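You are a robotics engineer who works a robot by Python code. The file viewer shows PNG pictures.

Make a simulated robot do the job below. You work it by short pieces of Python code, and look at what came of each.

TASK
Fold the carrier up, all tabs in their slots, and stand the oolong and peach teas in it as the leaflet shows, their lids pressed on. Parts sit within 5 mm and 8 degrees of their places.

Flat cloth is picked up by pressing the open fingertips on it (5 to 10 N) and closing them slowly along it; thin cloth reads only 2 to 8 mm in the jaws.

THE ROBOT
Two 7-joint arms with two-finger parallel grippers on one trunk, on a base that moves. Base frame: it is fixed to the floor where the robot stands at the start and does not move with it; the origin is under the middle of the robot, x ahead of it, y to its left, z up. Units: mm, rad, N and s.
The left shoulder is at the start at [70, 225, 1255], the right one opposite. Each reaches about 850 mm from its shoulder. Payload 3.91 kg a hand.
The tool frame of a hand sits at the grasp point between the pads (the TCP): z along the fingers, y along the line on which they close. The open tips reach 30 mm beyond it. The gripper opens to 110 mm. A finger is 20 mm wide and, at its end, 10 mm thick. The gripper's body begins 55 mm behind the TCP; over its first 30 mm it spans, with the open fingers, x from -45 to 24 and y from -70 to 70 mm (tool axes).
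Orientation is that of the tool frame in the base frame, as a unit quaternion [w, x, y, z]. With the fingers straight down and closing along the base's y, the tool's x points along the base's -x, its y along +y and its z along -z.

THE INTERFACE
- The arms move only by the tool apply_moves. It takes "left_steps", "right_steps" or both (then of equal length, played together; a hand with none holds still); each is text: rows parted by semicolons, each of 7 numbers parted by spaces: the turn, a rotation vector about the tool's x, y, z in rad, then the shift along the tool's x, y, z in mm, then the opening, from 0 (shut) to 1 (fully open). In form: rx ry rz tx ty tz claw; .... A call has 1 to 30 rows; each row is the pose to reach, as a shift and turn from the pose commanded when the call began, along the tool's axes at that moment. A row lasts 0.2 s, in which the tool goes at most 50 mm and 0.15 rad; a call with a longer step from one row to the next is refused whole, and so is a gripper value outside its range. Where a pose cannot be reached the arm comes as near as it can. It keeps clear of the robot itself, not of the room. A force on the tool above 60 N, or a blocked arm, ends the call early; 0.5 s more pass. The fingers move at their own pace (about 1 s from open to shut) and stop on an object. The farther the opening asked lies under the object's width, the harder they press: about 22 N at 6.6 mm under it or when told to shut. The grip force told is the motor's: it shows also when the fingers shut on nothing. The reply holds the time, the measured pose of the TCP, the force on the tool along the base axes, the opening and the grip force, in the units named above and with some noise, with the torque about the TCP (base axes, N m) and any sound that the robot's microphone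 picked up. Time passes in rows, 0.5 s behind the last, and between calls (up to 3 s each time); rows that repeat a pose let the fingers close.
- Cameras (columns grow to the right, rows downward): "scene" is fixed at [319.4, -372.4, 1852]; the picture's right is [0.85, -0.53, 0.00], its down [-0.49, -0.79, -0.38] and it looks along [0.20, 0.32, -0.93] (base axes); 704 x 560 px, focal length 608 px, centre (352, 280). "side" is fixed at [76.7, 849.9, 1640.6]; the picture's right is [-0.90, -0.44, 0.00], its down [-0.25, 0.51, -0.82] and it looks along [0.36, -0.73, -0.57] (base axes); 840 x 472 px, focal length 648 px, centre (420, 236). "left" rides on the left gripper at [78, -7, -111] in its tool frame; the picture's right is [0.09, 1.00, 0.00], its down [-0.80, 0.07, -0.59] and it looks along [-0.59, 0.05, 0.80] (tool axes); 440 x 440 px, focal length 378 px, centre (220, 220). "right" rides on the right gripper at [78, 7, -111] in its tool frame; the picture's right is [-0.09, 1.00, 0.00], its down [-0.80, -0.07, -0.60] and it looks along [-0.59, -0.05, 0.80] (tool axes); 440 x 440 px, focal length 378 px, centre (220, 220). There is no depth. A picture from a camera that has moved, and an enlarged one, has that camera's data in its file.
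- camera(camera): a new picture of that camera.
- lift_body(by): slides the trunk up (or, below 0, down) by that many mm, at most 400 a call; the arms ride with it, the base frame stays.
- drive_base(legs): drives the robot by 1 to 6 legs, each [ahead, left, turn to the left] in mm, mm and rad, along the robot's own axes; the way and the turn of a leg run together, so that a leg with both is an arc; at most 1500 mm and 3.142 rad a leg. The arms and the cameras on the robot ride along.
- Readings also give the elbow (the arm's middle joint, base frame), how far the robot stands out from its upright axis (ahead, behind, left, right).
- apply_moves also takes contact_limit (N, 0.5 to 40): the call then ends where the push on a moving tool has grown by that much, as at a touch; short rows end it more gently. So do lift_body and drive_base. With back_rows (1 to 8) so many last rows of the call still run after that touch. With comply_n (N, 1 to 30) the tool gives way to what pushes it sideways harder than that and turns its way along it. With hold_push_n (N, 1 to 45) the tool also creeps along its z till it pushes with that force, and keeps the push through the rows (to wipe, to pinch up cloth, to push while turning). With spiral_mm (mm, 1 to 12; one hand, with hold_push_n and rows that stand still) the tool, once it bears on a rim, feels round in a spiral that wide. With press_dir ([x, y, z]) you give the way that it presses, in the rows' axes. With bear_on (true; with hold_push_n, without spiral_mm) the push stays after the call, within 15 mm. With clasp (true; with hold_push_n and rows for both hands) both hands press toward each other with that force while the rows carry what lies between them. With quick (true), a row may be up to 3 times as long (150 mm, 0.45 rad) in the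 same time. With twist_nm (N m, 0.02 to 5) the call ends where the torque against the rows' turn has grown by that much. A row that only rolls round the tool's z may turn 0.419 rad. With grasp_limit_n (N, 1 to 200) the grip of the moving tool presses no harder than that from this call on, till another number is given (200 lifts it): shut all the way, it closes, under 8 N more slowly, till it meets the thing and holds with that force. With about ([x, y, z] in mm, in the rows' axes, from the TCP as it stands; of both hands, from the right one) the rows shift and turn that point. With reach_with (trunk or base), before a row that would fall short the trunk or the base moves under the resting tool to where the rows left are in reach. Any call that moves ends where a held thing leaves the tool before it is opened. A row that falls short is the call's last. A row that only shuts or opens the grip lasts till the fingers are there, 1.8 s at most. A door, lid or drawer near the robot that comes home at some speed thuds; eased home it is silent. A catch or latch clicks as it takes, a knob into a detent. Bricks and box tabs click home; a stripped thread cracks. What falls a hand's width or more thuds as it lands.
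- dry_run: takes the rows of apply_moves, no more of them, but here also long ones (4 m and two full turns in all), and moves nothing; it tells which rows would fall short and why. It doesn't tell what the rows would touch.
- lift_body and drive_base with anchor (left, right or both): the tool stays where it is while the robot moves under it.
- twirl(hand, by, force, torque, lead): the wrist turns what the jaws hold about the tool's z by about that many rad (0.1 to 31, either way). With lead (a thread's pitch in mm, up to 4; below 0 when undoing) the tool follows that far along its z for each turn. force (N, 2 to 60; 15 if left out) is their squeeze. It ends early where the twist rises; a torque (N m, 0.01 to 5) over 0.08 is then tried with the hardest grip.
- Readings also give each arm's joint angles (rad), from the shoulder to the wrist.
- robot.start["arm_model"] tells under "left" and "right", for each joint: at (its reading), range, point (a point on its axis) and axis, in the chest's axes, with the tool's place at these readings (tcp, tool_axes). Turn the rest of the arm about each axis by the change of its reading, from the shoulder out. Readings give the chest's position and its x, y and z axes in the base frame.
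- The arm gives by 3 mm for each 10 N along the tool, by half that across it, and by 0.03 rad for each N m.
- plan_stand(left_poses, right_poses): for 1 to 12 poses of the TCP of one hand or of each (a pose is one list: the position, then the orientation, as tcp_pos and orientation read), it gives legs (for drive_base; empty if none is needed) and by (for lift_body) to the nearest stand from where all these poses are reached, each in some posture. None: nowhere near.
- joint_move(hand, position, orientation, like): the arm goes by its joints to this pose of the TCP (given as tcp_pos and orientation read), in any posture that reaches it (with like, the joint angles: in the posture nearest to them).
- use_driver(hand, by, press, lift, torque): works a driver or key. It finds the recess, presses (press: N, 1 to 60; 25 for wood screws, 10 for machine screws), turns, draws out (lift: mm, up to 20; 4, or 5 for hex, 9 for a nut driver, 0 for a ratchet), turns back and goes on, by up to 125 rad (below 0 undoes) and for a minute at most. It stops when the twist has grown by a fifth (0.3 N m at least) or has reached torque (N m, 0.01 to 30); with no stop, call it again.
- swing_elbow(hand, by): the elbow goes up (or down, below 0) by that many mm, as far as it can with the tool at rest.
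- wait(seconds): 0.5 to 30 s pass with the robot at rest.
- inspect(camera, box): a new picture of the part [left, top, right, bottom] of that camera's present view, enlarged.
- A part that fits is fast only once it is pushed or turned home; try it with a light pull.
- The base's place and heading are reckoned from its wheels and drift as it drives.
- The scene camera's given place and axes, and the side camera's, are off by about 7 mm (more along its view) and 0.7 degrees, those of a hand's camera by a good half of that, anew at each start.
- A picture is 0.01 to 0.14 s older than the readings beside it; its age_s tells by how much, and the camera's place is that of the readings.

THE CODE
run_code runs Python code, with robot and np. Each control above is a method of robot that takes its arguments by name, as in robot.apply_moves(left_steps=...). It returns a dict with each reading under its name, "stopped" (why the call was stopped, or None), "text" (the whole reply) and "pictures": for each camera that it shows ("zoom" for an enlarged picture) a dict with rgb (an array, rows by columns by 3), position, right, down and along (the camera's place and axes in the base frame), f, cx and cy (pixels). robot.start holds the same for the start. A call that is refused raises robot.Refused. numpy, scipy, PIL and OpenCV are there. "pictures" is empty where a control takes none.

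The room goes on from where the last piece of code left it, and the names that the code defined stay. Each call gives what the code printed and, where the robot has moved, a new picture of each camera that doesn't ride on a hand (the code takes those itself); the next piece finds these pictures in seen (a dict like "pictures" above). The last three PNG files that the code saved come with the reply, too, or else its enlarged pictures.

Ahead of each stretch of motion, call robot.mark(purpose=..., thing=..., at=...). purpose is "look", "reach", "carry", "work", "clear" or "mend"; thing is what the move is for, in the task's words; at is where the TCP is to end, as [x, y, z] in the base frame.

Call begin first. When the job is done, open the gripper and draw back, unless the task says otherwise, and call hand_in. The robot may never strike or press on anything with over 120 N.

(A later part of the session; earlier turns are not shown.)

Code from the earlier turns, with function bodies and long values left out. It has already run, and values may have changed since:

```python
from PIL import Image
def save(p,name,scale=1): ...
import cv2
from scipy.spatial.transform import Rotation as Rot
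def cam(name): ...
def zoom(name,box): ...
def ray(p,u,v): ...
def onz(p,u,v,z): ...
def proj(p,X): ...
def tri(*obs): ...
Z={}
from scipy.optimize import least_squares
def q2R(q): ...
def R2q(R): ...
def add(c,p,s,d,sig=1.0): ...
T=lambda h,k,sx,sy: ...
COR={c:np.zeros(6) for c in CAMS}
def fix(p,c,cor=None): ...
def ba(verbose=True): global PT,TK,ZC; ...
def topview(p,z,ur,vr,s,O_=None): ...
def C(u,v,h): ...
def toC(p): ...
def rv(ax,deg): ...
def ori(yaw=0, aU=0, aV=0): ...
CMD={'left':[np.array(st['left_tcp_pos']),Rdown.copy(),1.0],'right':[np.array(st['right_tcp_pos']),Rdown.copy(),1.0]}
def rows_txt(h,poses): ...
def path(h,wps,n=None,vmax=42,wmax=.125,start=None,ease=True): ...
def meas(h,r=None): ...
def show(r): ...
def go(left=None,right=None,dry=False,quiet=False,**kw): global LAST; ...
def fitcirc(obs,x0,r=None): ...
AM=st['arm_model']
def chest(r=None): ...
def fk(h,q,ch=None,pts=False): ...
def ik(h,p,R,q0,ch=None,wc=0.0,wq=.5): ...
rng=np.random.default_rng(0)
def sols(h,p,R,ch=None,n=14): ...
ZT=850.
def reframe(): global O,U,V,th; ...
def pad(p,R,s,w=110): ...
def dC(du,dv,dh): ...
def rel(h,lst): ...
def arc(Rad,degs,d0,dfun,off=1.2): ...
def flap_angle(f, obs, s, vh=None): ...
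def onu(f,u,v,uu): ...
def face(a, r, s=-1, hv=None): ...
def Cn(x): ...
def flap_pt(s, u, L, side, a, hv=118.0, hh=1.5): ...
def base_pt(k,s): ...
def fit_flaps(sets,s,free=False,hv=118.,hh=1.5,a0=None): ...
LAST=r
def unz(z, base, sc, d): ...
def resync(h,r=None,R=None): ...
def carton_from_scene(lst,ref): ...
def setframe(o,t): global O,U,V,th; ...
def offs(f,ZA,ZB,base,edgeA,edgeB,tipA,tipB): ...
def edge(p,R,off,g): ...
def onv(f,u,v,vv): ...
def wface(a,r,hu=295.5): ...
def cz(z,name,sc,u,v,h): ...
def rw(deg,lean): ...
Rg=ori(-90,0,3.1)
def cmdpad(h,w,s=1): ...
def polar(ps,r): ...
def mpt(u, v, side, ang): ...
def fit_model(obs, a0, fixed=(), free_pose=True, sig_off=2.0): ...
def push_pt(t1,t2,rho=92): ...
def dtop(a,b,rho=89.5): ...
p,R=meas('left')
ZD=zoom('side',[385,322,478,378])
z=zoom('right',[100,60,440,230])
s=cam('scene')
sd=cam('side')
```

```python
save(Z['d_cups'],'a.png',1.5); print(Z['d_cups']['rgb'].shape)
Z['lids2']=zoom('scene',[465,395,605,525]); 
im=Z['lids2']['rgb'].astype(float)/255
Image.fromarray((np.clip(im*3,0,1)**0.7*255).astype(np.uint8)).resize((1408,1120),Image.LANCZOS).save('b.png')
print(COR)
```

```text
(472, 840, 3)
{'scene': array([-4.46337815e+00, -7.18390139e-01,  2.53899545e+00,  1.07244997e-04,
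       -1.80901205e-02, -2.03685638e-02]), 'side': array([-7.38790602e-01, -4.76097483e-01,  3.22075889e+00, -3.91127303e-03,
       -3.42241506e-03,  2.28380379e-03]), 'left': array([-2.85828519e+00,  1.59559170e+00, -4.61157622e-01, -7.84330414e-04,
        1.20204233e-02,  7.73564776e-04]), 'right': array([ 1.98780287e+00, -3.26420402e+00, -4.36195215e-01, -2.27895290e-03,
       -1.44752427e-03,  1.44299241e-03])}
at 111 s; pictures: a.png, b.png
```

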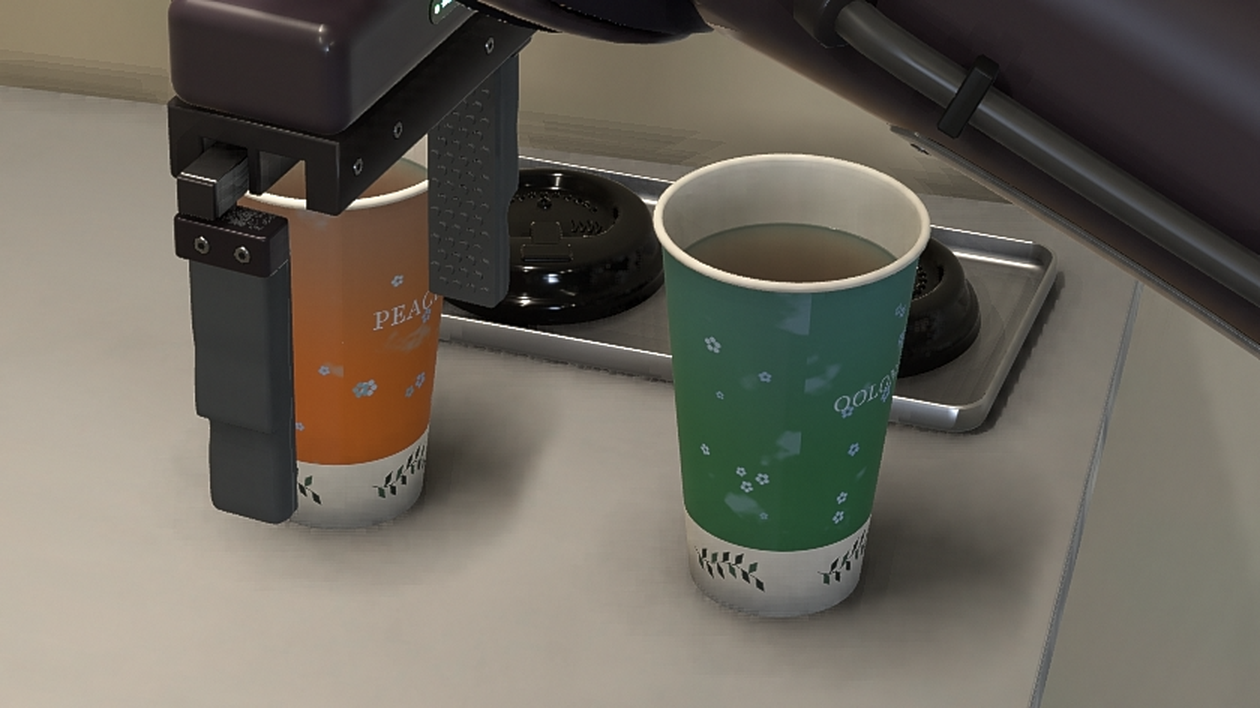

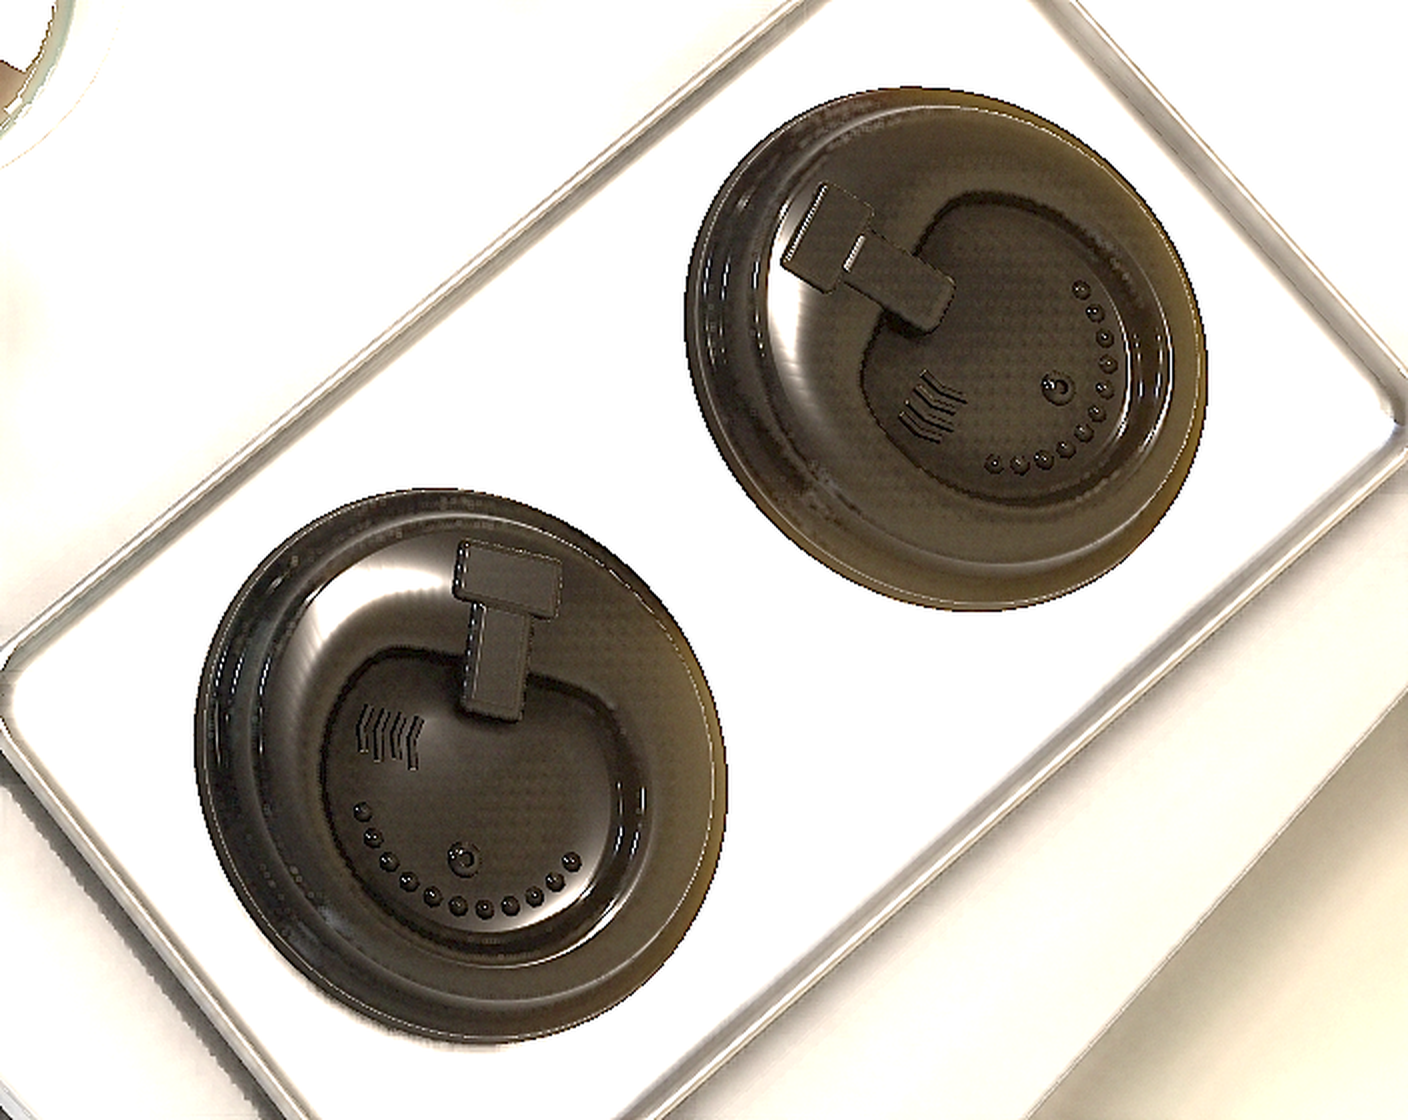

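```python
from scipy.ndimage import map_coordinates
def ridge_pts(f,X,r,dr=5,angs=None,mode='bright'):
    g=f['rgb'].astype(float).mean(2); pts=[]
    for a in (np.radians(np.arange(0,360,6)) if angs is None else np.radians(angs)):
        rr=np.arange(r-dr,r+dr,.05)
        P=np.array(X)+np.outer(rr,[np.cos(a),np.sin(a),0])
        px=proj(f,P)-.5
        if px.min()<0 or px[:,0].max()>g.shape[1]-1 or px[:,1].max()>g.shape[0]-1: continue
        v=map_coordinates(g,[px[:,1],px[:,0]],order=1)
        if mode=='bright':
            w=np.clip(v-(v.max()-25),0,None); i=(w*np.arange(len(v))).sum()/w.sum()
        elif mode=='up':
            i=np.argmax(np.convolve(np.gradient(v),np.ones(9),'same'))
        else:
            i=np.argmin(np.convolve(np.gradient(v),np.ones(9),'same'))
        pts.append([np.interp(i,np.arange(len(v)),px[:,0]),np.interp(i,np.arange(len(v)),px[:,1])])
    return np.array(pts)
fs=fix(Z['cups2'],'scene'); fd=fix(Z['d_cups'],'side')
gs=[(165,510),(300,382),(466,545),(340,681),(215,415),(425,430),(430,640),(200,620)]
gd=[(655,215),(790,156),(929,222),(795,289),(700,170),(880,170),(700,268),(890,270)]
x,e=fitcirc([(fs,1.5,gs),(fd,1.5,gd)],[510,-270,984,45]); print(x,e)
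for it in range(2):
    p1=ridge_pts(fs,x[:3],x[3],4); p2=ridge_pts(fd,x[:3],x[3],4,angs=list(range(50,170,6))+list(range(-130,-10,6)))
    x,e=fitcirc([(fs,1,p1),(fd,1,p2)],x); print(x,e)
G0=x.copy()
xo=np.array([669.9,-252.1,x[2],x[3]])
os_=[(578,195),(705,76),(866,225),(735,351),(620,105),(820,120),(830,310),(620,300)]
def fit_z(obs,x0,z):
    def f(x): return np.concatenate([[np.linalg.norm(onz(p,(u+.5)/s,(v+.5)/s,z)[:2]-x[:2])-x[2] for u,v in pts] for p,s,pts in obs])
    s=least_squares(f,x0,loss='soft_l1',f_scale=.3); return s.x,np.abs(s.fun).max(),np.std(s.fun)
xo,e,_=fit_z([(fs,1.5,os_)],[670,-252,45],x[2]); print(xo,e)
p3=ridge_pts(fs,[xo[0],xo[1],x[2]],xo[2],4); xo,e,_=fit_z([(fs,1,p3)],xo,x[2]); print(xo,e)
print('green',toC(G0[:3]),'orange',toC([xo[0],xo[1],x[2]]))
O0=np.array([xo[0],xo[1],x[2],xo[2]])
# overlay cup model
def circ(X,r,n=72): 
    a=np.linspace(0,2*np.pi,n+1); return np.array(X)+r*np.stack([np.cos(a),np.sin(a),0*a],1)
def draw(f,curves,name,sc=1.5,gain=1):
    im=cv2.resize(np.clip(f['rgb'].astype(float)*gain,0,255).astype(np.uint8),None,fx=sc,fy=sc,interpolation=cv2.INTER_CUBIC)
    for c in curves:
        px=((proj(f,c))*sc-.5)*16
        cv2.polylines(im,[px.round().astype(np.int32)],False,(255,0,255),1,cv2.LINE_AA,4)
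    Image.fromarray(im).save(name)
cs=[circ(G0[:3],G0[3]),circ([G0[0],G0[1],ZT],30),circ(O0[:3],O0[3]),circ([O0[0],O0[1],ZT],30)]
draw(fs,cs,'a.png'); draw(fd,cs,'b.png')
```

```text
[ 508.87536712 -267.03076997  985.50737317   44.11320601] 1.8701875691870384
[ 509.25571814 -265.90072031  986.48448645   42.99821001] 1.9516517467544006
[ 509.27840412 -265.9148319   986.48308596   42.98427123] 0.8038823998146256
[ 667.08847223 -248.57419274   43.20342325] 0.5574745695476295
[ 667.12403902 -248.42021744   42.95831438] 0.22361433128939723
green [  69.89254847 -337.22536423  136.48308596] orange [ 227.82391817 -353.92831186  136.48308596]
at 111 s; pictures: a.png, b.png
```

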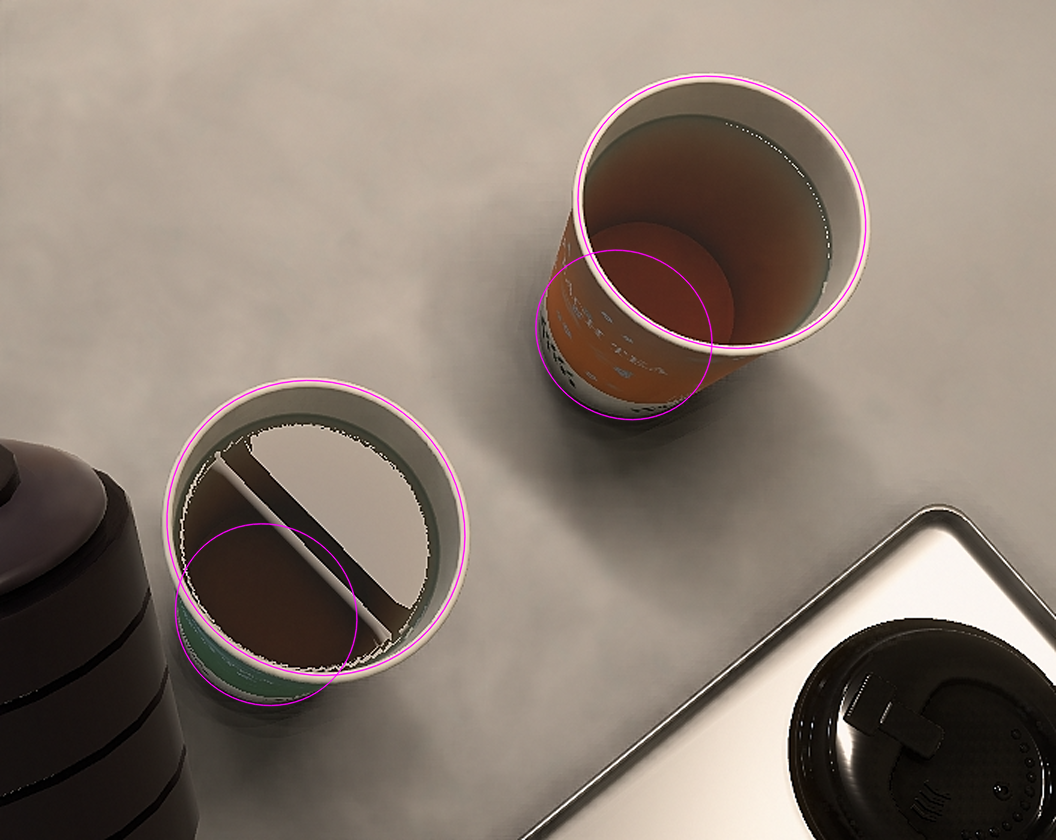

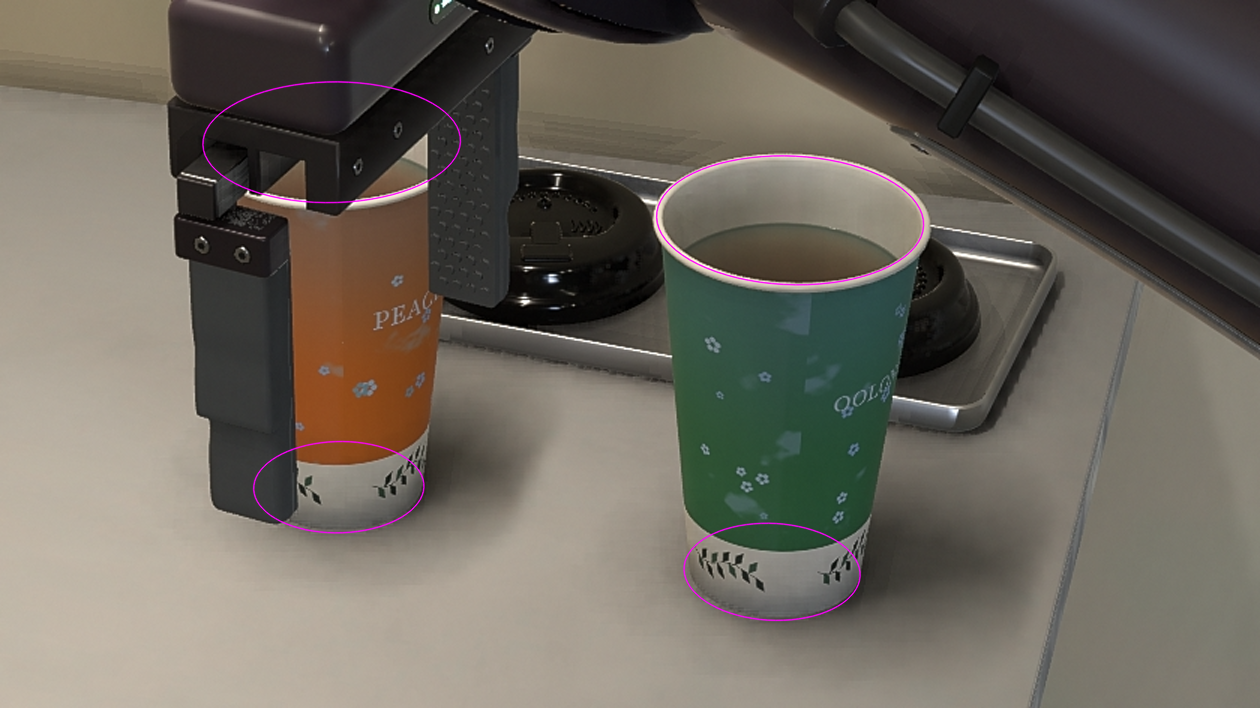

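```python
fl=fix(Z['lids2'],'scene')
def P2(u,v,h,f=fl,s=2): return toC(onz(f,(u+.5)/s,(v+.5)/s,ZT+h))
for nm,tab,far,outl in [('far',[(822,184),(781,262)],[(1058,387)],[(685,320),(930,87),(1208,380),(980,611),(760,520),(760,150),(1130,190),(1150,535)]),
                        ('near',[(460,541),(562,559)],[(463,859)],[(195,740),(445,489),(727,780),(485,1043),(270,950),(270,560),(650,590),(660,965)])]:
    x,e,_=fit_z([(fl,2,outl)],onz(fl,far[0][0]/2,far[0][1]/2,855)[:2].tolist()+[47],ZT+5)
    pts=ridge_pts(fl,[x[0],x[1],ZT+5],x[2],3,mode='up'); x,e,sd_=fit_z([(fl,1,pts)],x,ZT+5)
    a,b=P2(*tab[0],21),P2(*tab[1],21); vt=P2(*far[0],17); m=(a+b)/2
    print(nm,toC([x[0],x[1],ZT+5]).round(1),x[2].round(2),e,'tab dir',np.degrees(np.arctan2(*(m-vt)[1::-1])).round(1),'edge dir',np.degrees(np.arctan2(*(b-a)[1::-1])).round(1),m.round(1),vt.round(1))
fs0=fix(s,'scene'); fd0=fix(sd,'side')
for p in [(677,713),(845,573),(928,665),(760,815)]: print('tray',toC(onz(fs0,p[0]/1.5,p[1]/1.5,ZT+10)).round(0))
print('mw',[toC(onz(fs0,355/1.5,163/1.5,z)).round(0) for z in (900,920)],[toC(onz(fd0,445/1.5,385/1.5,z)).round(0) for z in (1150,1200)])
CMD['right'][0]=meas('right')[0]
GC=toC(G0[:3]); OC=toC(O0[:3])
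Rgreen=ori(45,0,0)
Rpark=ori(-40,-16,-20)
rr=path('right',[(C(-50,-135,110),ori(5,0,-42),1),(C(5,-255,200),ori(28,0,-15),1),(C(GC[0],GC[1],200),Rgreen,1)])
ll=path('left',[(C(-12,25,150),ori(-85,0,0),CMD['left'][2]),(C(-95,165,190),Rpark,CMD['left'][2])],n=len(rr))
print(len(rr),len(ll)); go(left=ll,right=rr,dry=True)
```

```text
far [ 192.3 -519.7    5. ] 47.94 0.5371262765504383 tab dir 103.9 edge dir -166.1 [ 184.6 -485.9   21. ] [ 197.3 -537.3   17. ]
near [  71.6 -507.5    5. ] 47.77 1.8167480153655902 tab dir 33.4 edge dir -52.8 [ 101.9 -488.1   21. ] [  57.  -517.6   17. ]
tray [  17. -441.   10.]
tray [ 257. -465.   10.]
tray [ 245. -587.   10.]
tray [   7. -564.   10.]
mw [array([196., 301.,  50.]), array([189., 286.,  70.])] [array([199., 249., 300.]), array([167., 310., 350.])]
12 12
12 rows: left hand would fall short: row 7, 8, 9, 10, 11, 12 (row 7: joint 4, 5 at its end (1 is at the shoulder); short by 18.0 mm and 0.087 rad; the last pose is in reach with the trunk moved by -300.0 mm; with reach_with the robot looks for a place from which the rows are in reach)
right hand would fall short: row 4, 5, 6, 7, 8, 9, 10, 11, 12 (row 4: joint 4, 5 at its end (1 is at the shoulder); short by 10.0 mm and 0.035 rad; another posture of the arm reaches the last pose; with reach_with the robot looks for a place from which the rows are in reach)
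at 111 s; pictures: scene, side
```

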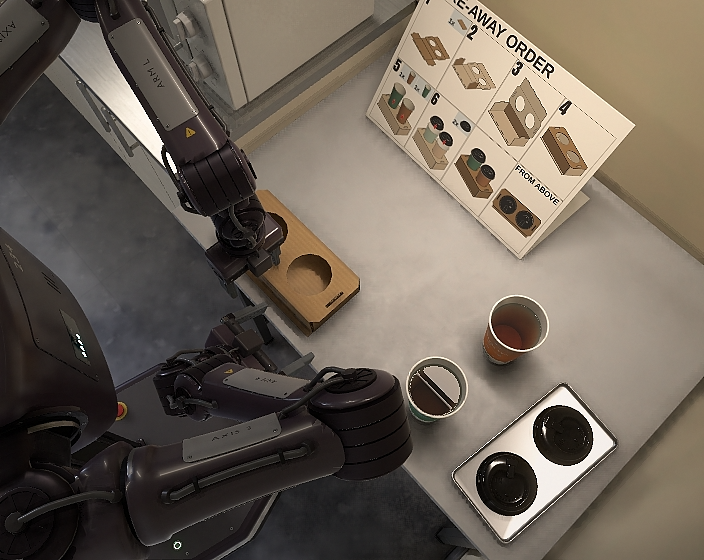

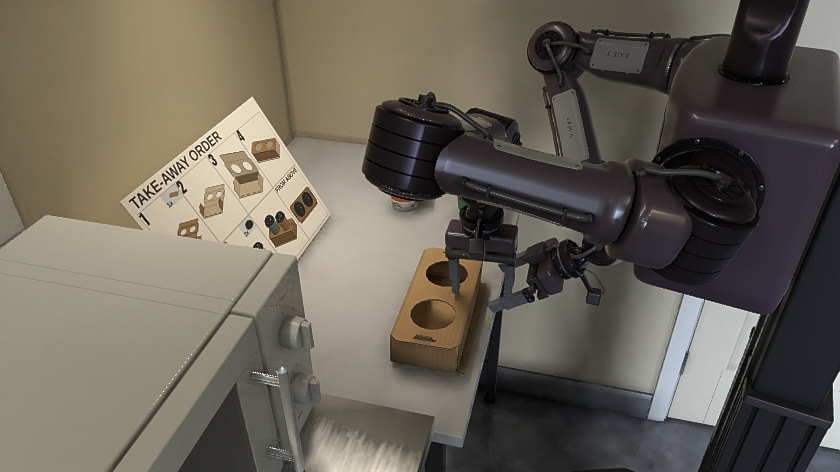

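```python
LF=np.array([192.3,-519.7]); LN=np.array([71.6,-507.5])
def seq(L,yg=45,yo=75,y1=(-30,112),y2=(15,91)):
    w=[(C(0,-240,205),ori(25,0,-22)),(C(70,-337,195),ori(yg)),(C(70,-337,131),ori(yg)),(C(70,-337,215),ori(yg)),(C(67,55,220),ori(yg)),(C(67,55,134),ori(yg)),(C(67,55,190),ori(yg)),
       (C(228,-354,195),ori(yo)),(C(228,-354,131),ori(yo)),(C(228,-354,215),ori(yo)),(C(67,-55,220),ori(yo)),(C(67,-55,134),ori(yo)),(C(67,-55,190),ori(yo)),
       (C(*LN,100),ori(y1[0])),(C(*LN,33),ori(y1[0])),(C(70,-300,170),ori(sum(y1)/2)),(C(67,55,195),ori(y1[1])),(C(67,55,160),ori(y1[1])),(C(67,55,195),ori(y1[1]))]
    w2=[(C(*LF,100),ori(y2[0])),(C(*LF,33),ori(y2[0])),(C(67,-55,195),ori(y2[1])),(C(67,-55,160),ori(y2[1]))]
    return [(p-[0,0,L],R,1) for p,R in w],[(p-[0,0,L],R,1) for p,R in w2]
for L in (70,100,130):
    a,b=seq(L); print('L',L)
    go(right=a,dry=True); go(right=a[:2]+b,dry=True)
    go(left=[(C(-70,170,200-L),Rpark,.7)],dry=True)
print([j['range'] for j in robot.start['arm_model']['right']['joints']] if 'joints' in robot.start['arm_model']['right'] else robot.start['arm_model']['right'])
```

```text
L 70
19 rows: right hand would fall short: row 5, 6, 7, 8, 11, 12, 13, 17, 18, 19 (row 5: the arm would meet the other arm; short by 151.0 mm and 0.0 rad; no clear posture reaches the last pose from here; it does with the base -71.0 mm ahead and 71.0 to the left; it does with the tool turned by [0.436, 0.297, 0.0] rad about the base axes; with reach_with the robot looks for a place from which the rows are in reach)
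6 rows: right hand would fall short: row 3, 4, 5, 6 (row 3: joint 3 at its end (1 is at the shoulder); short by 29.0 mm and 0.07 rad; the last pose is in reach with the trunk moved by 150.0 mm; with reach_with the robot looks for a place from which the rows are in reach)
1 rows: left hand would fall short: row 1 (row 1: joint 4 at its end (1 is at the shoulder); short by 76.0 mm and 0.384 rad; the last pose is in reach with the trunk moved by 100.0 mm; with reach_with the robot looks for a place from which the rows are in reach)
L 100
19 rows: right hand would fall short: row 5, 6, 7, 8, 11, 12, 13, 17, 18, 19 (row 5: the arm would meet the other arm; short by 159.0 mm and 0.0 rad; no clear posture reaches the last pose from here; it does with the base -71.0 mm ahead and 71.0 to the left; it does with the tool turned by [0.436, 0.297, 0.0] rad about the base axes; with reach_with the robot looks for a place from which the rows are in reach)
6 rows: right hand would fall short: row 3, 4, 5, 6 (row 3: joint 3 at its end (1 is at the shoulder); short by 35.0 mm and 0.07 rad; the last pose is in reach with the trunk moved by 150.0 mm; with reach_with the robot looks for a place from which the rows are in reach)
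1 rows: left hand would fall short: row 1 (row 1: joint 4 at its end (1 is at the shoulder); short by 67.0 mm and 0.332 rad; the last pose is in reach with the trunk moved by 100.0 mm; with reach_with the robot looks for a place from which the rows are in reach)
L 130
19 rows: right hand would fall short: row 5, 6, 7, 8, 9, 11, 12, 13, 17, 18, 19 (row 5: the arm would meet the other arm; short by 144.0 mm and 0.0 rad; no clear posture reaches the last pose from here; it does with the base -71.0 mm ahead and 71.0 to the left; with reach_with the robot looks for a place from which the rows are in reach)
6 rows: right hand would fall short: row 3, 4, 5, 6 (row 3: joint 3 at its end (1 is at the shoulder); short by 42.0 mm and 0.087 rad; the last pose is in reach with the trunk moved by 100.0 mm; with reach_with the robot looks for a place from which the rows are in reach)
1 rows: left hand would fall short: row 1 (row 1: joint 4 at its end (1 is at the shoulder); short by 60.0 mm and 0.297 rad; the last pose is in reach with the trunk moved by 50.0 mm; with reach_with the robot looks for a place from which the rows are in reach)
{'at': [-0.19827, 2.13, 0.19076, 1.66696, -1.46782, 0.53878, 1.80676], 'range': [[-1.15192, 2.96706], [-0.40143, 2.56563], [-2.56563, 2.56563], [0.03491, 2.51327], [-1.46608, 1.46608], [-2.00713, 2.00713], [-3.00197, 3.00197]], 'point': [[65.0, -152.6, 0.7], [65.0, -222.6, 0.9], [74.2, -298.8, 47.9], [115.6, -474.6, 156.9], [398.9, -439.6, 143.9], [408.3, -477.2, 79.7], [408.7, -477.3, 24.7]], 'axis': [[0.0, -1.0, 0.0019], [-0.9812, 0.0004, 0.193], [0.1024, -0.8467, 0.5222], [-0.0254, 0.5225, 0.8522], [0.1974, -0.8331, 0.5167], [0.9722, 0.2341, 0.006], [0.0069, -0.0028, -1.0]], 'slides': [False, False, False, False, False, False, False], 'tcp': [409.6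, -477.7, -110.3], 'tool_axes': [[-1.0, -0.0003, -0.0069], [-0.0003, 1.0, -0.0028], [0.0069, -0.0028, -1.0]]}
at 111 s; pictures: scene, side
```

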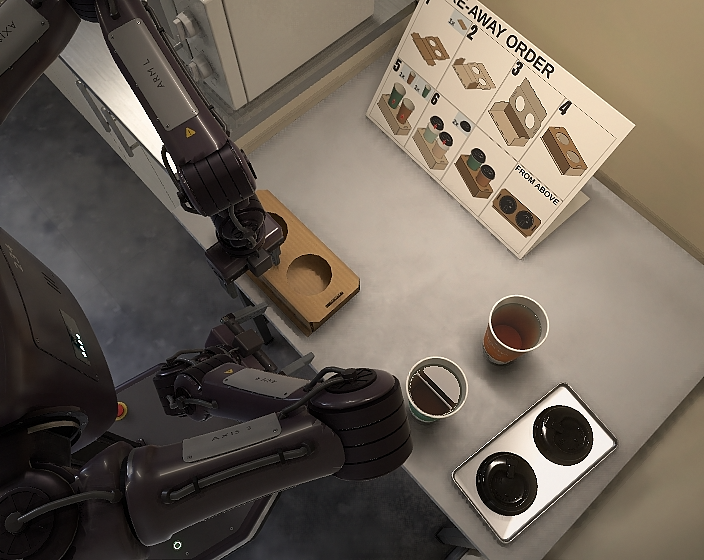

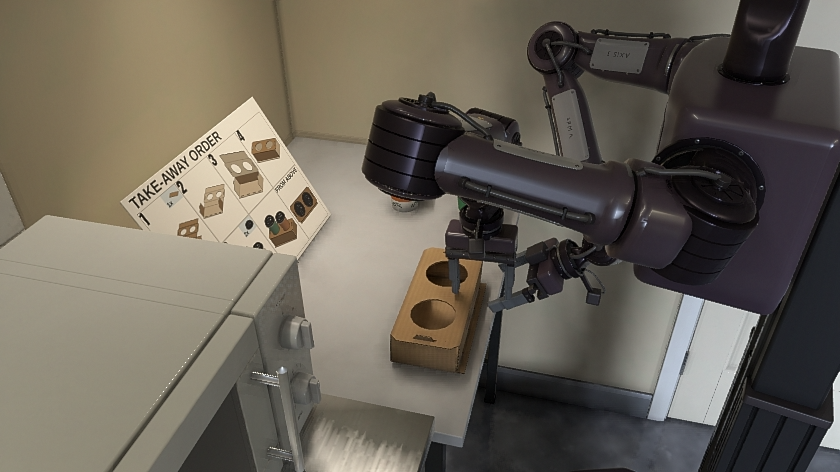

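```python
q0=np.array(LAST['right_joint angles']); c0,A0=chest()
def chs(dx,dy,th,L):
    Rz=Rot.from_euler('z',th,degrees=True).as_matrix()
    return (c0+np.array([dx,dy,L]),Rz@A0)
keys=[('pre',C(0,-240,205),ori(25,0,-22)),('g_up',C(70,-337,215),ori(45)),('g',C(70,-337,131),ori(45)),('Lh_up',C(67,55,220),ori(45)),('Lh',C(67,55,134),ori(45)),
 ('o_up',C(228,-354,215),ori(75)),('o',C(228,-354,131),ori(75)),('Rh_up',C(67,-55,220),ori(75)),('Rh',C(67,-55,134),ori(75)),('ln',C(*LN,33),ori(-30)),('Lh lid',C(67,55,165),ori(114)),('lf',C(*LF,33),ori(15)),('Rh lid',C(67,-55,165),ori(91))]
def trial(st):
    ch=chs(*st); q=q0.copy(); print(st)
    for nm,p,R in keys:
        q,e=ik('right',p,R,q,ch,wc=2,wq=.3); J=fk('right',q,ch,True)[2]
        print('  %-7s'%nm,q.round(2),'err %.0f'%e,'elbow',J[3].round(0))
for st in [(0,0,0,0),(0,0,0,60),(20,-90,12.4,60)]: trial(st)
r=robot.plan_stand(right_poses=[list(p)+list(R2q(R)) for nm,p,R in keys[1:]]); print(r['text'])
for z in (200,300): print([onz(fs0,u/1.5,v/1.5,z).round(0) for u,v in [(420,738),(380,810),(250,545),(175,580)]])
print('legs',[onz(fs0,u/1.5,v/1.5,0).round(0) for u,v in [(395,510),(660,800)]])
```

```text
(0, 0, 0, 0)
  pre     [ 2.08  1.04 -1.97  2.34 -1.24 -0.12  2.2 ] err 0 elbow [ 221. -471. 1338.]
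  g_up    [ 2.21  0.73 -2.28  1.68 -1.27  0.43  1.41] err 0 elbow [ 265. -412. 1391.]
  g       [ 1.94  0.78 -2.17  1.64 -1.22  0.24  1.39] err 0 elbow [ 283. -422. 1334.]
  Lh_up   [ 2.13 -0.17 -1.96  1.47 -1.13  0.6   2.24] err 0 elbow [ 321. -152. 1411.]
  Lh      [ 1.89 -0.19 -1.98  1.42 -1.15  0.37  2.2 ] err 0 elbow [ 349. -148. 1345.]
  o_up    [ 1.89  0.12 -2.57  0.62 -1.22  0.95  0.56] err 0 elbow [ 359. -247. 1340.]
  o       [ 1.72  0.15 -2.45  0.58 -1.15  0.79  0.59] err 0 elbow [ 367. -254. 1292.]
  Rh_up   [ 2.18  0.13 -2.05  1.71 -1.09  0.54  1.61] err 0 elbow [ 321. -243. 1426.]
  Rh      [ 1.94  0.12 -2.06  1.67 -1.09  0.33  1.58] err 0 elbow [ 352. -241. 1363.]
  ln      [ 1.51  0.87 -1.92  1.04 -1.21  0.16  2.09] err 0 elbow [ 277. -440. 1244.]
  Lh lid  [ 2.   -0.19 -2.    1.46 -1.1   0.48  1.04] err 0 elbow [ 338. -148. 1377.]
  lf      [ 1.42  0.3  -2.57  0.25 -0.9   0.9   1.47] err 20 elbow [ 354. -301. 1203.]
  Rh lid  [ 2.04  0.12 -2.07  1.7  -1.08  0.41  1.32] err 0 elbow [ 342. -241. 1389.]
(0, 0, 0, 60)
  pre     [ 1.79  1.05 -1.9   2.3  -1.19 -0.33  2.11] err 0 elbow [ 232. -474. 1353.]
  g_up    [ 2.02  0.77 -2.2   1.66 -1.24  0.29  1.4 ] err 0 elbow [ 279. -420. 1410.]
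  g       [ 1.73  0.79 -2.07  1.57 -1.19  0.12  1.35] err 0 elbow [ 293. -422. 1350.]
  Lh_up   [ 1.96 -0.18 -1.97  1.45 -1.15  0.44  2.21] err 0 elbow [ 343. -150. 1426.]
  Lh      [ 1.7  -0.2  -1.98  1.34 -1.17  0.22  2.12] err 0 elbow [ 359. -145. 1351.]
  o_up    [ 1.78  0.15 -2.48  0.62 -1.16  0.82  0.6 ] err 0 elbow [ 365. -255. 1369.]
  o       [ 1.59  0.12 -2.47  0.49 -1.05  0.78  0.63] err 0 elbow [ 369. -245. 1312.]
  Rh_up   [ 2.02  0.12 -2.06  1.69 -1.09  0.39  1.6 ] err 0 elbow [ 344. -242. 1443.]
  Rh      [ 1.76  0.11 -2.06  1.59 -1.1   0.18  1.52] err 0 elbow [ 366. -239. 1371.]
  ln      [ 1.31  0.8  -1.77  0.88 -1.15  0.1   2.  ] err 0 elbow [ 284. -424. 1261.]
  Lh lid  [ 1.82 -0.2  -2.    1.4  -1.13  0.32  0.98] err 0 elbow [ 353. -145. 1385.]
  lf      [ 1.3   0.29 -2.57  0.2  -0.75  0.87  1.58] err 30 elbow [ 345. -298. 1229.]
  Rh lid  [ 1.86  0.11 -2.07  1.64 -1.09  0.26  1.28] err 0 elbow [ 360. -239. 1400.]
(20, -90, 12.4, 60)
  pre     [ 1.95  0.93 -2.06  2.46 -1.25 -0.37  2.61] err 0 elbow [ 365. -478. 1387.]
  g_up    [ 2.08  0.98 -2.19  1.95 -1.29  0.19  1.69] err 0 elbow [ 347. -492. 1401.]
  g       [ 1.74  0.99 -2.05  1.86 -1.22 -0.    1.63] err 0 elbow [ 362. -490. 1344.]
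  Lh_up   [ 1.94 -0.19 -1.97  1.38 -1.17  0.44  2.37] err 0 elbow [ 388. -161. 1420.]
  Lh      [ 1.68 -0.2  -1.97  1.27 -1.19  0.22  2.28] err 0 elbow [ 401. -154. 1345.]
  o_up    [ 1.91  0.55 -2.24  1.16 -1.23  0.46  0.85] err 0 elbow [ 414. -378. 1399.]
  o       [ 1.67  0.55 -2.1   1.05 -1.19  0.3   0.8 ] err 0 elbow [ 425. -376. 1338.]
  Rh_up   [ 2.01  0.14 -2.05  1.73 -1.1   0.37  1.83] err 0 elbow [ 409. -259. 1443.]
  Rh      [ 1.76  0.13 -2.05  1.63 -1.1   0.17  1.76] err 0 elbow [ 429. -250. 1371.]
  ln      [ 1.16  1.19 -1.61  1.41 -1.13 -0.08  2.3 ] err 0 elbow [ 310. -533. 1271.]
  Lh lid  [ 1.8  -0.21 -2.01  1.33 -1.14  0.33  1.15] err 0 elbow [ 396. -154. 1381.]
  lf      [ 1.33  0.7  -1.88  0.66 -1.13  0.24  1.35] err 0 elbow [ 402. -419. 1259.]
  Rh lid  [ 1.86  0.13 -2.05  1.68 -1.1   0.24  1.51] err 0 elbow [ 424. -253. 1399.]
legs: [[75.0, 0.0, 0.0], [0.0, 0.0, 0.524]]
by: 0.0
[array([ 187., -195.,  200.]), array([  76., -261.,  200.]), array([ 75., 265., 200.]), array([-71., 275., 200.])]
[array([ 195., -205.,  300.]), array([  91., -268.,  300.]), array([ 89., 227., 300.]), array([-47., 236., 300.])]
legs [array([340., 255.,   0.]), array([ 506., -499.,    0.])]
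at 111 s; pictures: scene, side
```

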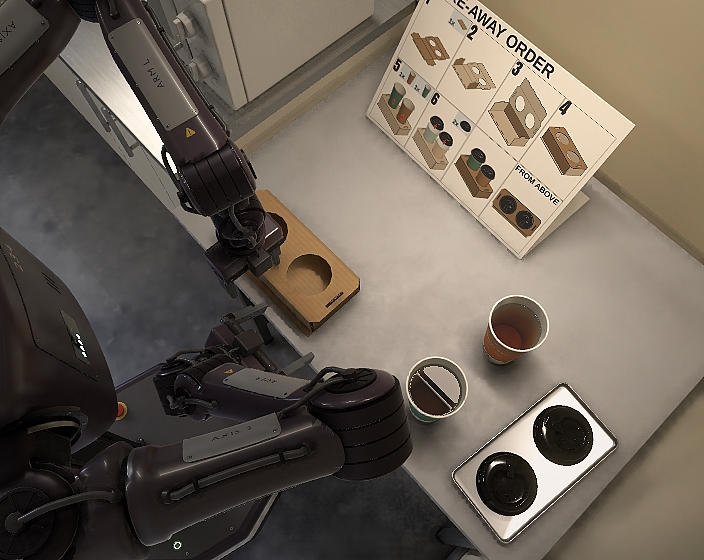

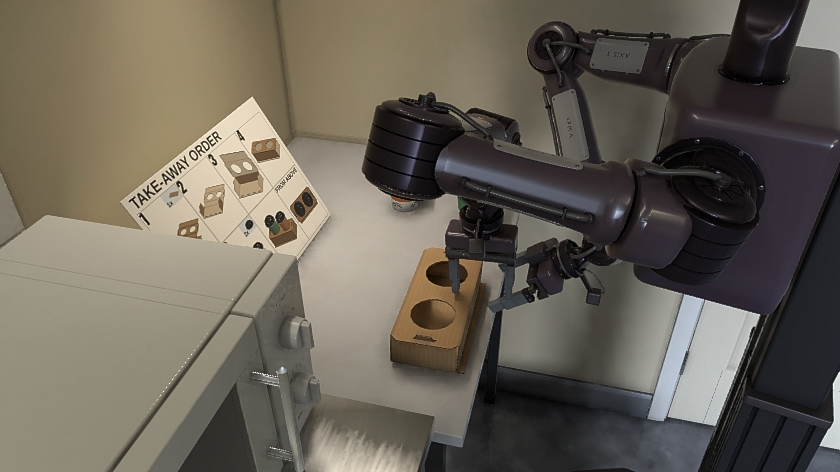

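```python
print('table right edge',[toC(onz(fs0,u/1.5,v/1.5,ZT)).round(0) for u,v in [(865,760),(1050,572)]])
print('wall foot',[toC(onz(fd0,u/1.5,v/1.5,0)).round(0) for u,v in [(750,590),(975,627)]])
print('counter corner', [toC(onz(fd0,650/1.5,627/1.5,z)).round(0) for z in (880,900,920)], [toC(onz(fs0,65/1.5,105/1.5,z)).round(0) for z in (900,)])
def segd(a,b,c,d,n=12):
    t=np.linspace(0,1,n)[:,None]; P=a+(b-a)*t; e=d-c
    s_=np.clip((P-c)@e/max(e@e,1e-9),0,1)[:,None]; return np.linalg.norm(P-(c+s_*e),axis=1).min()
def caps(h,q,ch):
    P,R,J,ax=fk(h,q,ch,True); T=lambda x,y,z:P+R@np.array([x,y,z])
    return [(J[1],J[3],60),(J[3],J[4],55),(J[4],J[5],55),(J[5],T(0,0,-90),45),(T(-10,-50,-75),T(-10,50,-75),38),(T(0,-58,-50),T(0,-58,25),13),(T(0,58,-50),T(0,58,25),13),(T(30,0,-115),T(85,0,-115),22)]
def trial(st,pr=True):
    ch=chs(*st); q=q0.copy(); out={}
    if pr: print(st)
    for nm,p,R in keys:
        q,e=ik('right',p,R,q,ch,wc=2,wq=.3); cp=caps('right',q,ch); out[nm]=cp
        if pr: print('  %-7s'%nm,q.round(2),'err %.0f'%e,'min v %.0f'%min(min(toC(a)[1],toC(b)[1])-r for a,b,r in cp))
    return out
for st in [(30,-30,18,70),(40,-10,15,70)]: RC=trial(st)
```

```text
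table right edge [array([ 126., -604.,    0.]), array([ 426., -619.,    0.])]
wall foot [array([  -9., -614., -850.]), array([-480., -628., -850.])]
counter corner [array([ 23., 238.,  30.]), array([ 19., 254.,  50.]), array([ 16., 270.,  70.])] [array([-23., 636.,  50.])]
(30, -30, 18, 70)
  pre     [ 0.43  1.39 -0.55  2.51 -1.47 -0.5   2.21] err 20 min v -568
  g_up    [ 2.08  1.39 -2.15  2.03 -1.47  0.05  1.5 ] err 0 min v -564
  g       [ 1.53  1.37 -1.83  1.94 -1.3  -0.11  1.44] err 0 min v -561
  Lh_up   [ 1.96  0.13 -1.99  1.75 -1.14  0.31  2.49] err 0 min v -280
  Lh      [ 1.7   0.11 -2.    1.65 -1.14  0.1   2.41] err 0 min v -280
  o_up    [ 1.94  0.9  -2.21  1.32 -1.29  0.31  0.75] err 0 min v -484
  o       [ 1.65  0.9  -2.03  1.22 -1.21  0.18  0.71] err 0 min v -483
  Rh_up   [ 2.03  0.47 -2.08  2.01 -1.13  0.24  1.85] err 0 min v -374
  Rh      [ 1.75  0.46 -2.08  1.91 -1.11  0.02  1.77] err 0 min v -369
  ln      [ 0.88  1.41 -1.41  1.39 -1.04 -0.01  2.16] err 0 min v -594
  Lh lid  [ 1.83  0.1  -2.04  1.7  -1.1   0.2   1.27] err 0 min v -280
  lf      [ 1.24  0.95 -1.8   0.7  -1.1   0.24  1.24] err 0 min v -603
  Rh lid  [ 1.85  0.46 -2.08  1.95 -1.12  0.1   1.53] err 0 min v -371
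(40, -10, 15, 70)
  pre     [ 0.2   1.37 -0.31  2.51 -1.47 -0.5   2.11] err 20 min v -558
  g_up    [ 2.04  1.37 -2.1   2.02 -1.47  0.05  1.46] err 0 min v -554
  g       [ 1.55  1.35 -1.84  1.93 -1.29 -0.11  1.4 ] err 0 min v -551
  Lh_up   [ 1.96  0.12 -1.98  1.8  -1.13  0.3   2.5 ] err 0 min v -272
  Lh      [ 1.71  0.1  -2.    1.69 -1.14  0.09  2.41] err 0 min v -267
  o_up    [ 1.94  0.86 -2.21  1.31 -1.28  0.32  0.73] err 0 min v -475
  o       [ 1.65  0.87 -2.04  1.22 -1.21  0.19  0.68] err 0 min v -475
  Rh_up   [ 2.03  0.46 -2.08  2.05 -1.13  0.24  1.84] err 0 min v -373
  Rh      [ 1.76  0.45 -2.08  1.94 -1.11  0.01  1.76] err 0 min v -368
  ln      [ 0.94  1.38 -1.46  1.36 -1.05 -0.01  2.11] err 0 min v -594
  Lh lid  [ 1.84  0.09 -2.04  1.75 -1.09  0.19  1.27] err 0 min v -267
  lf      [ 1.26  0.89 -1.84  0.65 -1.09  0.27  1.2 ] err 0 min v -603
  Rh lid  [ 1.86  0.45 -2.08  1.99 -1.12  0.09  1.52] err 0 min v -370
at 111 s; pictures: none, as the robot has not moved
```

```python
keys=[('g_up',C(70,-337,212),ori(45)),('g',C(70,-337,131),ori(45)),('mid',C(70,-200,215),ori(45)),('Lh_up',C(67,55,215),ori(45)),('Lh',C(67,55,134),ori(45)),
 ('o_up',C(228,-354,212),ori(75)),('o',C(228,-354,131),ori(75)),('Rh_up',C(67,-55,215),ori(75)),('Rh',C(67,-55,134),ori(75)),('ln',C(*LN,33),ori(-50)),('Lh lid',C(67,55,165),ori(94)),('lf',C(*LF,33),ori(39)),('Rh lid',C(67,-55,165),ori(116))]
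for st in [(55,0,0,0),(25,0,10,0)]: RC=trial(st)
ql=np.array(LAST['left_joint angles'])
def search(st,N=260):
    ch=chs(*st); RC=trial(st,False); out=[]
    sp=fd0['position']
    for i in range(N):
        u,v,h=rng.uniform(-200,40),rng.uniform(120,330),rng.uniform(40,260); o=(rng.uniform(-100,-20),rng.uniform(-35,10),rng.uniform(-35,15))
        q,e=ik('left',C(u,v,h),ori(*o),ql,ch,wc=2,wq=.3)
        rg=np.array(AM['left']['range']); mg=np.minimum(q-rg[:,0],rg[:,1]-q).min()
        if e>1 or mg<.08: continue
        cp=caps('left',q,ch)
        dr=min(segd(a,b,c,d)-r-r2 for k in('Lh_up','Lh lid','Lh') for a,b,r in cp for c,d,r2 in RC[k])
        low=min(min(toC(a)[2],toC(b)[2])-r for a,b,r in cp)
        vis=min(segd(a,b,sp,C(67,vv,135))-r for vv in(55,-55) for a,b,r in cp)
        R=ori(*o); cpos=C(u,v,h)+R@np.array([78,-7,-111]); al=R@np.array([-.59,.05,.8])
        ang=max(np.degrees(np.arccos((C(67,vv,135)-cpos)@al/np.linalg.norm(C(67,vv,135)-cpos))) for vv in(55,-55))
        if dr>35 and low>75: out.append((round(vis),round(ang),round(dr),round(low),round(mg,2),np.round([u,v,h]),np.round(o)))
    out.sort(key=lambda x:-x[0]); [print(o) for o in out[:8]]; print()
    out.sort(key=lambda x:x[1]); [print(o) for o in out[:5]]
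search((25,0,10,0),500)
```

```text
(55, 0, 0, 0)
  g_up    [ 2.28  0.88 -2.27  1.92 -1.3   0.36  1.5 ] err 0 min v -523
  g       [ 1.98  0.92 -2.16  1.88 -1.25  0.16  1.48] err 0 min v -535
  mid     [ 2.23  0.58 -2.13  2.02 -1.18  0.42  1.94] err 0 min v -464
  Lh_up   [ 2.15 -0.14 -1.88  1.66 -1.11  0.53  2.41] err 0 min v -272
  Lh      [ 1.91 -0.17 -1.93  1.62 -1.14  0.32  2.37] err 0 min v -272
  o_up    [ 2.03  0.39 -2.34  1.11 -1.23  0.63  0.71] err 0 min v -458
  o       [ 1.82  0.43 -2.21  1.07 -1.21  0.45  0.7 ] err 0 min v -458
  Rh_up   [ 2.2   0.18 -1.99  1.91 -1.08  0.48  1.77] err 0 min v -359
  Rh      [ 1.97  0.15 -2.03  1.87 -1.07  0.27  1.74] err 0 min v -358
  ln      [ 1.47  1.08 -1.82  1.34 -1.23  0.03  2.5 ] err 0 min v -585
  Lh lid  [ 2.03 -0.17 -1.94  1.65 -1.08  0.42  1.55] err 0 min v -272
  lf      [ 1.5   0.51 -2.17  0.54 -1.15  0.49  0.84] err 0 min v -595
  Rh lid  [ 2.07  0.16 -2.02  1.9  -1.07  0.35  1.05] err 0 min v -358
(25, 0, 10, 0)
  g_up    [ 2.35  1.12 -2.32  1.92 -1.44  0.29  1.44] err 0 min v -528
  g       [ 1.99  1.18 -2.14  1.89 -1.35  0.09  1.42] err 0 min v -535
  mid     [ 2.28  0.8  -2.2   2.05 -1.27  0.37  1.9 ] err 0 min v -470
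  Lh_up   [ 2.14  0.06 -1.97  1.74 -1.12  0.51  2.42] err 0 min v -269
  Lh      [ 1.92  0.04 -1.99  1.69 -1.12  0.3   2.39] err 0 min v -265
  o_up    [ 2.07  0.61 -2.36  1.14 -1.29  0.57  0.66] err 0 min v -458
  o       [ 1.84  0.67 -2.2   1.1  -1.24  0.4   0.66] err 0 min v -458
  Rh_up   [ 2.21  0.38 -2.07  1.97 -1.12  0.45  1.76] err 0 min v -364
  Rh      [ 1.98  0.37 -2.09  1.93 -1.1   0.23  1.74] err 0 min v -362
  ln      [ 1.38  1.29 -1.72  1.34 -1.24  0.03  2.46] err 0 min v -585
  Lh lid  [ 2.04  0.04 -2.01  1.73 -1.08  0.4   1.57] err 0 min v -263
  lf      [ 1.48  0.72 -2.12  0.56 -1.16  0.46  0.8 ] err 0 min v -595
  Rh lid  [ 2.07  0.37 -2.08  1.95 -1.11  0.32  1.04] err 0 min v -363
(86, 21, 158, 87, np.float64(0.18), array([ 22., 315., 130.]), array([-57., -32., -33.]))
(60, 29, 173, 76, np.float64(0.15), array([-93., 302., 111.]), array([-95., -35.,   5.]))
(50, 21, 147, 79, np.float64(0.21), array([ 16., 295., 116.]), array([-62., -32., -20.]))
(32, 19, 169, 105, np.float64(0.11), array([ 22., 316., 159.]), array([-79., -24., -25.]))
(-4, 10, 172, 165, np.float64(0.16), array([-35., 314., 208.]), array([-69., -33.,  -2.]))
(-5, 24, 130, 85, np.float64(0.08), array([-70., 258., 140.]), array([-65., -26.,  10.]))
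(-16, 21, 150, 86, np.float64(0.19), array([ -2., 296., 132.]), array([-83., -27.,   8.]))
(-26, 18, 113, 90, np.float64(0.25), array([ -8., 255., 142.]), array([-59., -33.,   2.]))

(-34, 9, 55, 208, np.float64(0.18), array([ 35., 208., 257.]), array([-67., -27.,   4.]))
(-4, 10, 172, 165, np.float64(0.16), array([-35., 314., 208.]), array([-69., -33.,  -2.]))
(-52, 10, 161, 177, np.float64(0.28), array([ 19., 318., 216.]), array([-90., -29.,  -4.]))
(-36, 12, 127, 159, np.float64(0.12), array([-35., 264., 210.]), array([-68., -30.,   6.]))
(-37, 13, 156, 197, np.float64(0.13), array([ 17., 317., 249.]), array([-99., -20., -13.]))
at 111 s; pictures: none, as the robot has not moved
```

```python
ST=(55,0,0,0); ch=chs(*ST); RC=trial(ST,False); sp=fd0['position']
print('handle',[toC(tri((fd0,425/1.5,556/1.5),(fd0,425/1.5+.01,556/1.5))[0]) for _ in ()], [toC(onz(fd0,425/1.5,556/1.5,z)).round(0) for z in (1100,1140)], 'knobs',toC(tri((fd0,462/1.5,505/1.5),(fs0,268/1.5,42/1.5))[0]).round(0),toC(tri((fd0,473/1.5,590/1.5),(fs0,288/1.5,108/1.5))[0]).round(0))
def ev(u,v,h,o):
    q,e=ik('left',C(u,v,h),ori(*o),ql,ch,wc=2,wq=.3); cp=caps('left',q,ch)
    dr=min(segd(a,b,c,d)-r-r2 for k in('Lh_up','Lh lid','Lh') for a,b,r in cp for c,d,r2 in RC[k])
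    low=min(min(toC(a)[2],toC(b)[2])-r for a,b,r in cp)
    vis=[round(min(segd(a,b,sp,C(67,vv,135))-r for a,b,r in cp)) for vv in(55,-55)]
    R=ori(*o); cpos=C(u,v,h)+R@np.array([78,-7,-111]); al=R@np.array([-.59,.05,.8])
    ang=[round(np.degrees(np.arccos((C(67,vv,135)-cpos)@al/np.linalg.norm(C(67,vv,135)-cpos)))) for vv in(55,-55)]
    print((u,v,h),o,q.round(2),'e%.0f dr%.0f low%.0f'%(e,dr,low),'vis',vis,'ang',ang,'elbow',toC(cp[1][0]).round(0),'j5',toC(cp[2][0]).round(0),'cam',toC(cpos).round(0))
for a in [(0,290,140,(-60,-30,-20)),(20,290,135,(-60,-32,-28)),(0,260,140,(-60,-33,-10)),(-20,300,135,(-65,-35,-10)),(-50,290,130,(-70,-35,0)),(10,310,140,(-60,-35,-25))]: ev(*a)
```

```text
handle [] [array([161., 389., 250.]), array([141., 423., 290.])] knobs [154. 336. 255.] [152. 338. 157.]
(0, 290, 140) (-60, -30, -20) [ 1.37  2.36 -1.74  2.51 -0.8   0.24  0.77] e0 dr146 low103 vis [38, 58] ang [15, 19] elbow [-344.  489.  448.] j5 [-85. 407. 360.] cam [-64. 401. 185.]
(20, 290, 135) (-60, -32, -28) [ 0.76  2.31 -1.59  2.49 -0.16  0.26  0.75] e0 dr137 low93 vis [59, 81] ang [15, 19] elbow [-276.  486.  546.] j5 [-93. 413. 338.] cam [-48. 403. 167.]
(0, 260, 140) (-60, -33, -10) [ 1.13  2.18 -1.55  2.5  -0.74  0.31  1.03] e0 dr120 low100 vis [3, 28] ang [13, 17] elbow [-283.  509.  478.] j5 [-51. 386. 365.] cam [-54. 374. 189.]
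(-20, 300, 135) (-65, -35, -10) [ 1.07  2.3  -1.6   2.43 -0.7   0.44  0.77] e0 dr169 low97 vis [33, 59] ang [13, 15] elbow [-308.  494.  500.] j5 [-70. 423. 358.] cam [-68. 419. 179.]
(-50, 290, 130) (-70, -35, 0) [ 1.01  2.26 -1.55  2.45 -0.79  0.47  0.78] e0 dr167 low85 vis [25, 51] ang [16, 16] elbow [-294.  497.  505.] j5 [-64. 412. 358.] cam [-83. 412. 180.]
(10, 310, 140) (-60, -35, -25) [ 0.84  2.35 -1.61  2.43 -0.26  0.42  0.74] e0 dr160 low102 vis [61, 85] ang [13, 17] elbow [-294.  482.  542.] j5 [-93. 434. 345.] cam [-54. 426. 170.]
at 111 s; pictures: none, as the robot has not moved
```

```python
for ST in [(55,0,0,0),(30,0,8,0)]:
    ch=chs(*ST); RC=trial(ST,False); print(ST)
    for a in [(30,240,170,(-70,-22,0)),(20,230,150,(-70,-25,5)),(40,250,150,(-75,-25,5)),(0,230,150,(-70,-22,8)),(30,240,130,(-75,-20,5))]: ev(*a)
```

```text
(55, 0, 0, 0)
(30, 240, 170) (-70, -22, 0) [ 0.71  1.93 -0.83  2.47 -0.99  0.34  1.29] e0 dr84 low126 vis [-35, -51] ang [14, 20] elbow [-188.  517.  490.] j5 [ 10. 324. 417.] cam [ -3. 347. 246.]
(20, 230, 150) (-70, -25, 5) [ 0.66  1.87 -0.88  2.43 -0.98  0.35  1.29] e0 dr76 low101 vis [-37, -31] ang [16, 20] elbow [-173.  519.  478.] j5 [ 20. 326. 393.] cam [ -7. 341. 223.]
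(40, 250, 150) (-75, -25, 5) [ 0.56  1.89 -0.8   2.34 -0.97  0.41  1.13] e0 dr93 low103 vis [-46, -23] ang [16, 20] elbow [-168.  517.  486.] j5 [ 38. 342. 394.] cam [ 19. 364. 222.]
(0, 230, 150) (-70, -22, 8) [ 0.54  1.9  -0.75  2.47 -1.    0.36  1.35] e0 dr77 low99 vis [-44, -44] ang [19, 22] elbow [-168.  516.  490.] j5 [ 12. 314. 397.] cam [-22. 337. 230.]
(30, 240, 130) (-75, -20, 5) [ 0.36  1.84 -0.63  2.38 -0.99  0.27  1.2 ] e0 dr78 low84 vis [-44, -24] ang [22, 25] elbow [-146.  515.  481.] j5 [ 36. 319. 381.] cam [ 10. 347. 211.]
(30, 0, 8, 0)
(30, 240, 170) (-70, -22, 0) [ 1.63  1.46 -1.61  2.28 -1.28  0.25  1.28] e0 dr84 low126 vis [-34, -42] ang [14, 20] elbow [-180.  537.  414.] j5 [ 15. 328. 418.] cam [ -3. 347. 246.]
(20, 230, 150) (-70, -25, 5) [ 1.55  1.44 -1.62  2.24 -1.23  0.29  1.28] e0 dr76 low101 vis [-47, -23] ang [16, 20] elbow [-173.  536.  409.] j5 [ 24. 329. 393.] cam [ -7. 341. 223.]
(40, 250, 150) (-75, -25, 5) [ 1.6   1.43 -1.67  2.15 -1.25  0.33  1.11] e0 dr93 low103 vis [-43, -7] ang [16, 20] elbow [-171.  535.  411.] j5 [ 43. 346. 394.] cam [ 19. 364. 222.]
(0, 230, 150) (-70, -22, 8) [ 1.64  1.42 -1.7   2.28 -1.28  0.3   1.34] e0 dr77 low99 vis [-43, -36] ang [19, 22] elbow [-169.  534.  413.] j5 [ 16. 317. 397.] cam [-22. 337. 230.]
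(30, 240, 130) (-75, -20, 5) [ 1.63  1.37 -1.75  2.19 -1.24  0.22  1.18] e0 dr78 low84 vis [-49, -12] ang [22, 25] elbow [-154.  529.  412.] j5 [ 39. 321. 381.] cam [ 10. 347. 211.]
at 111 s; pictures: none, as the robot has not moved
```

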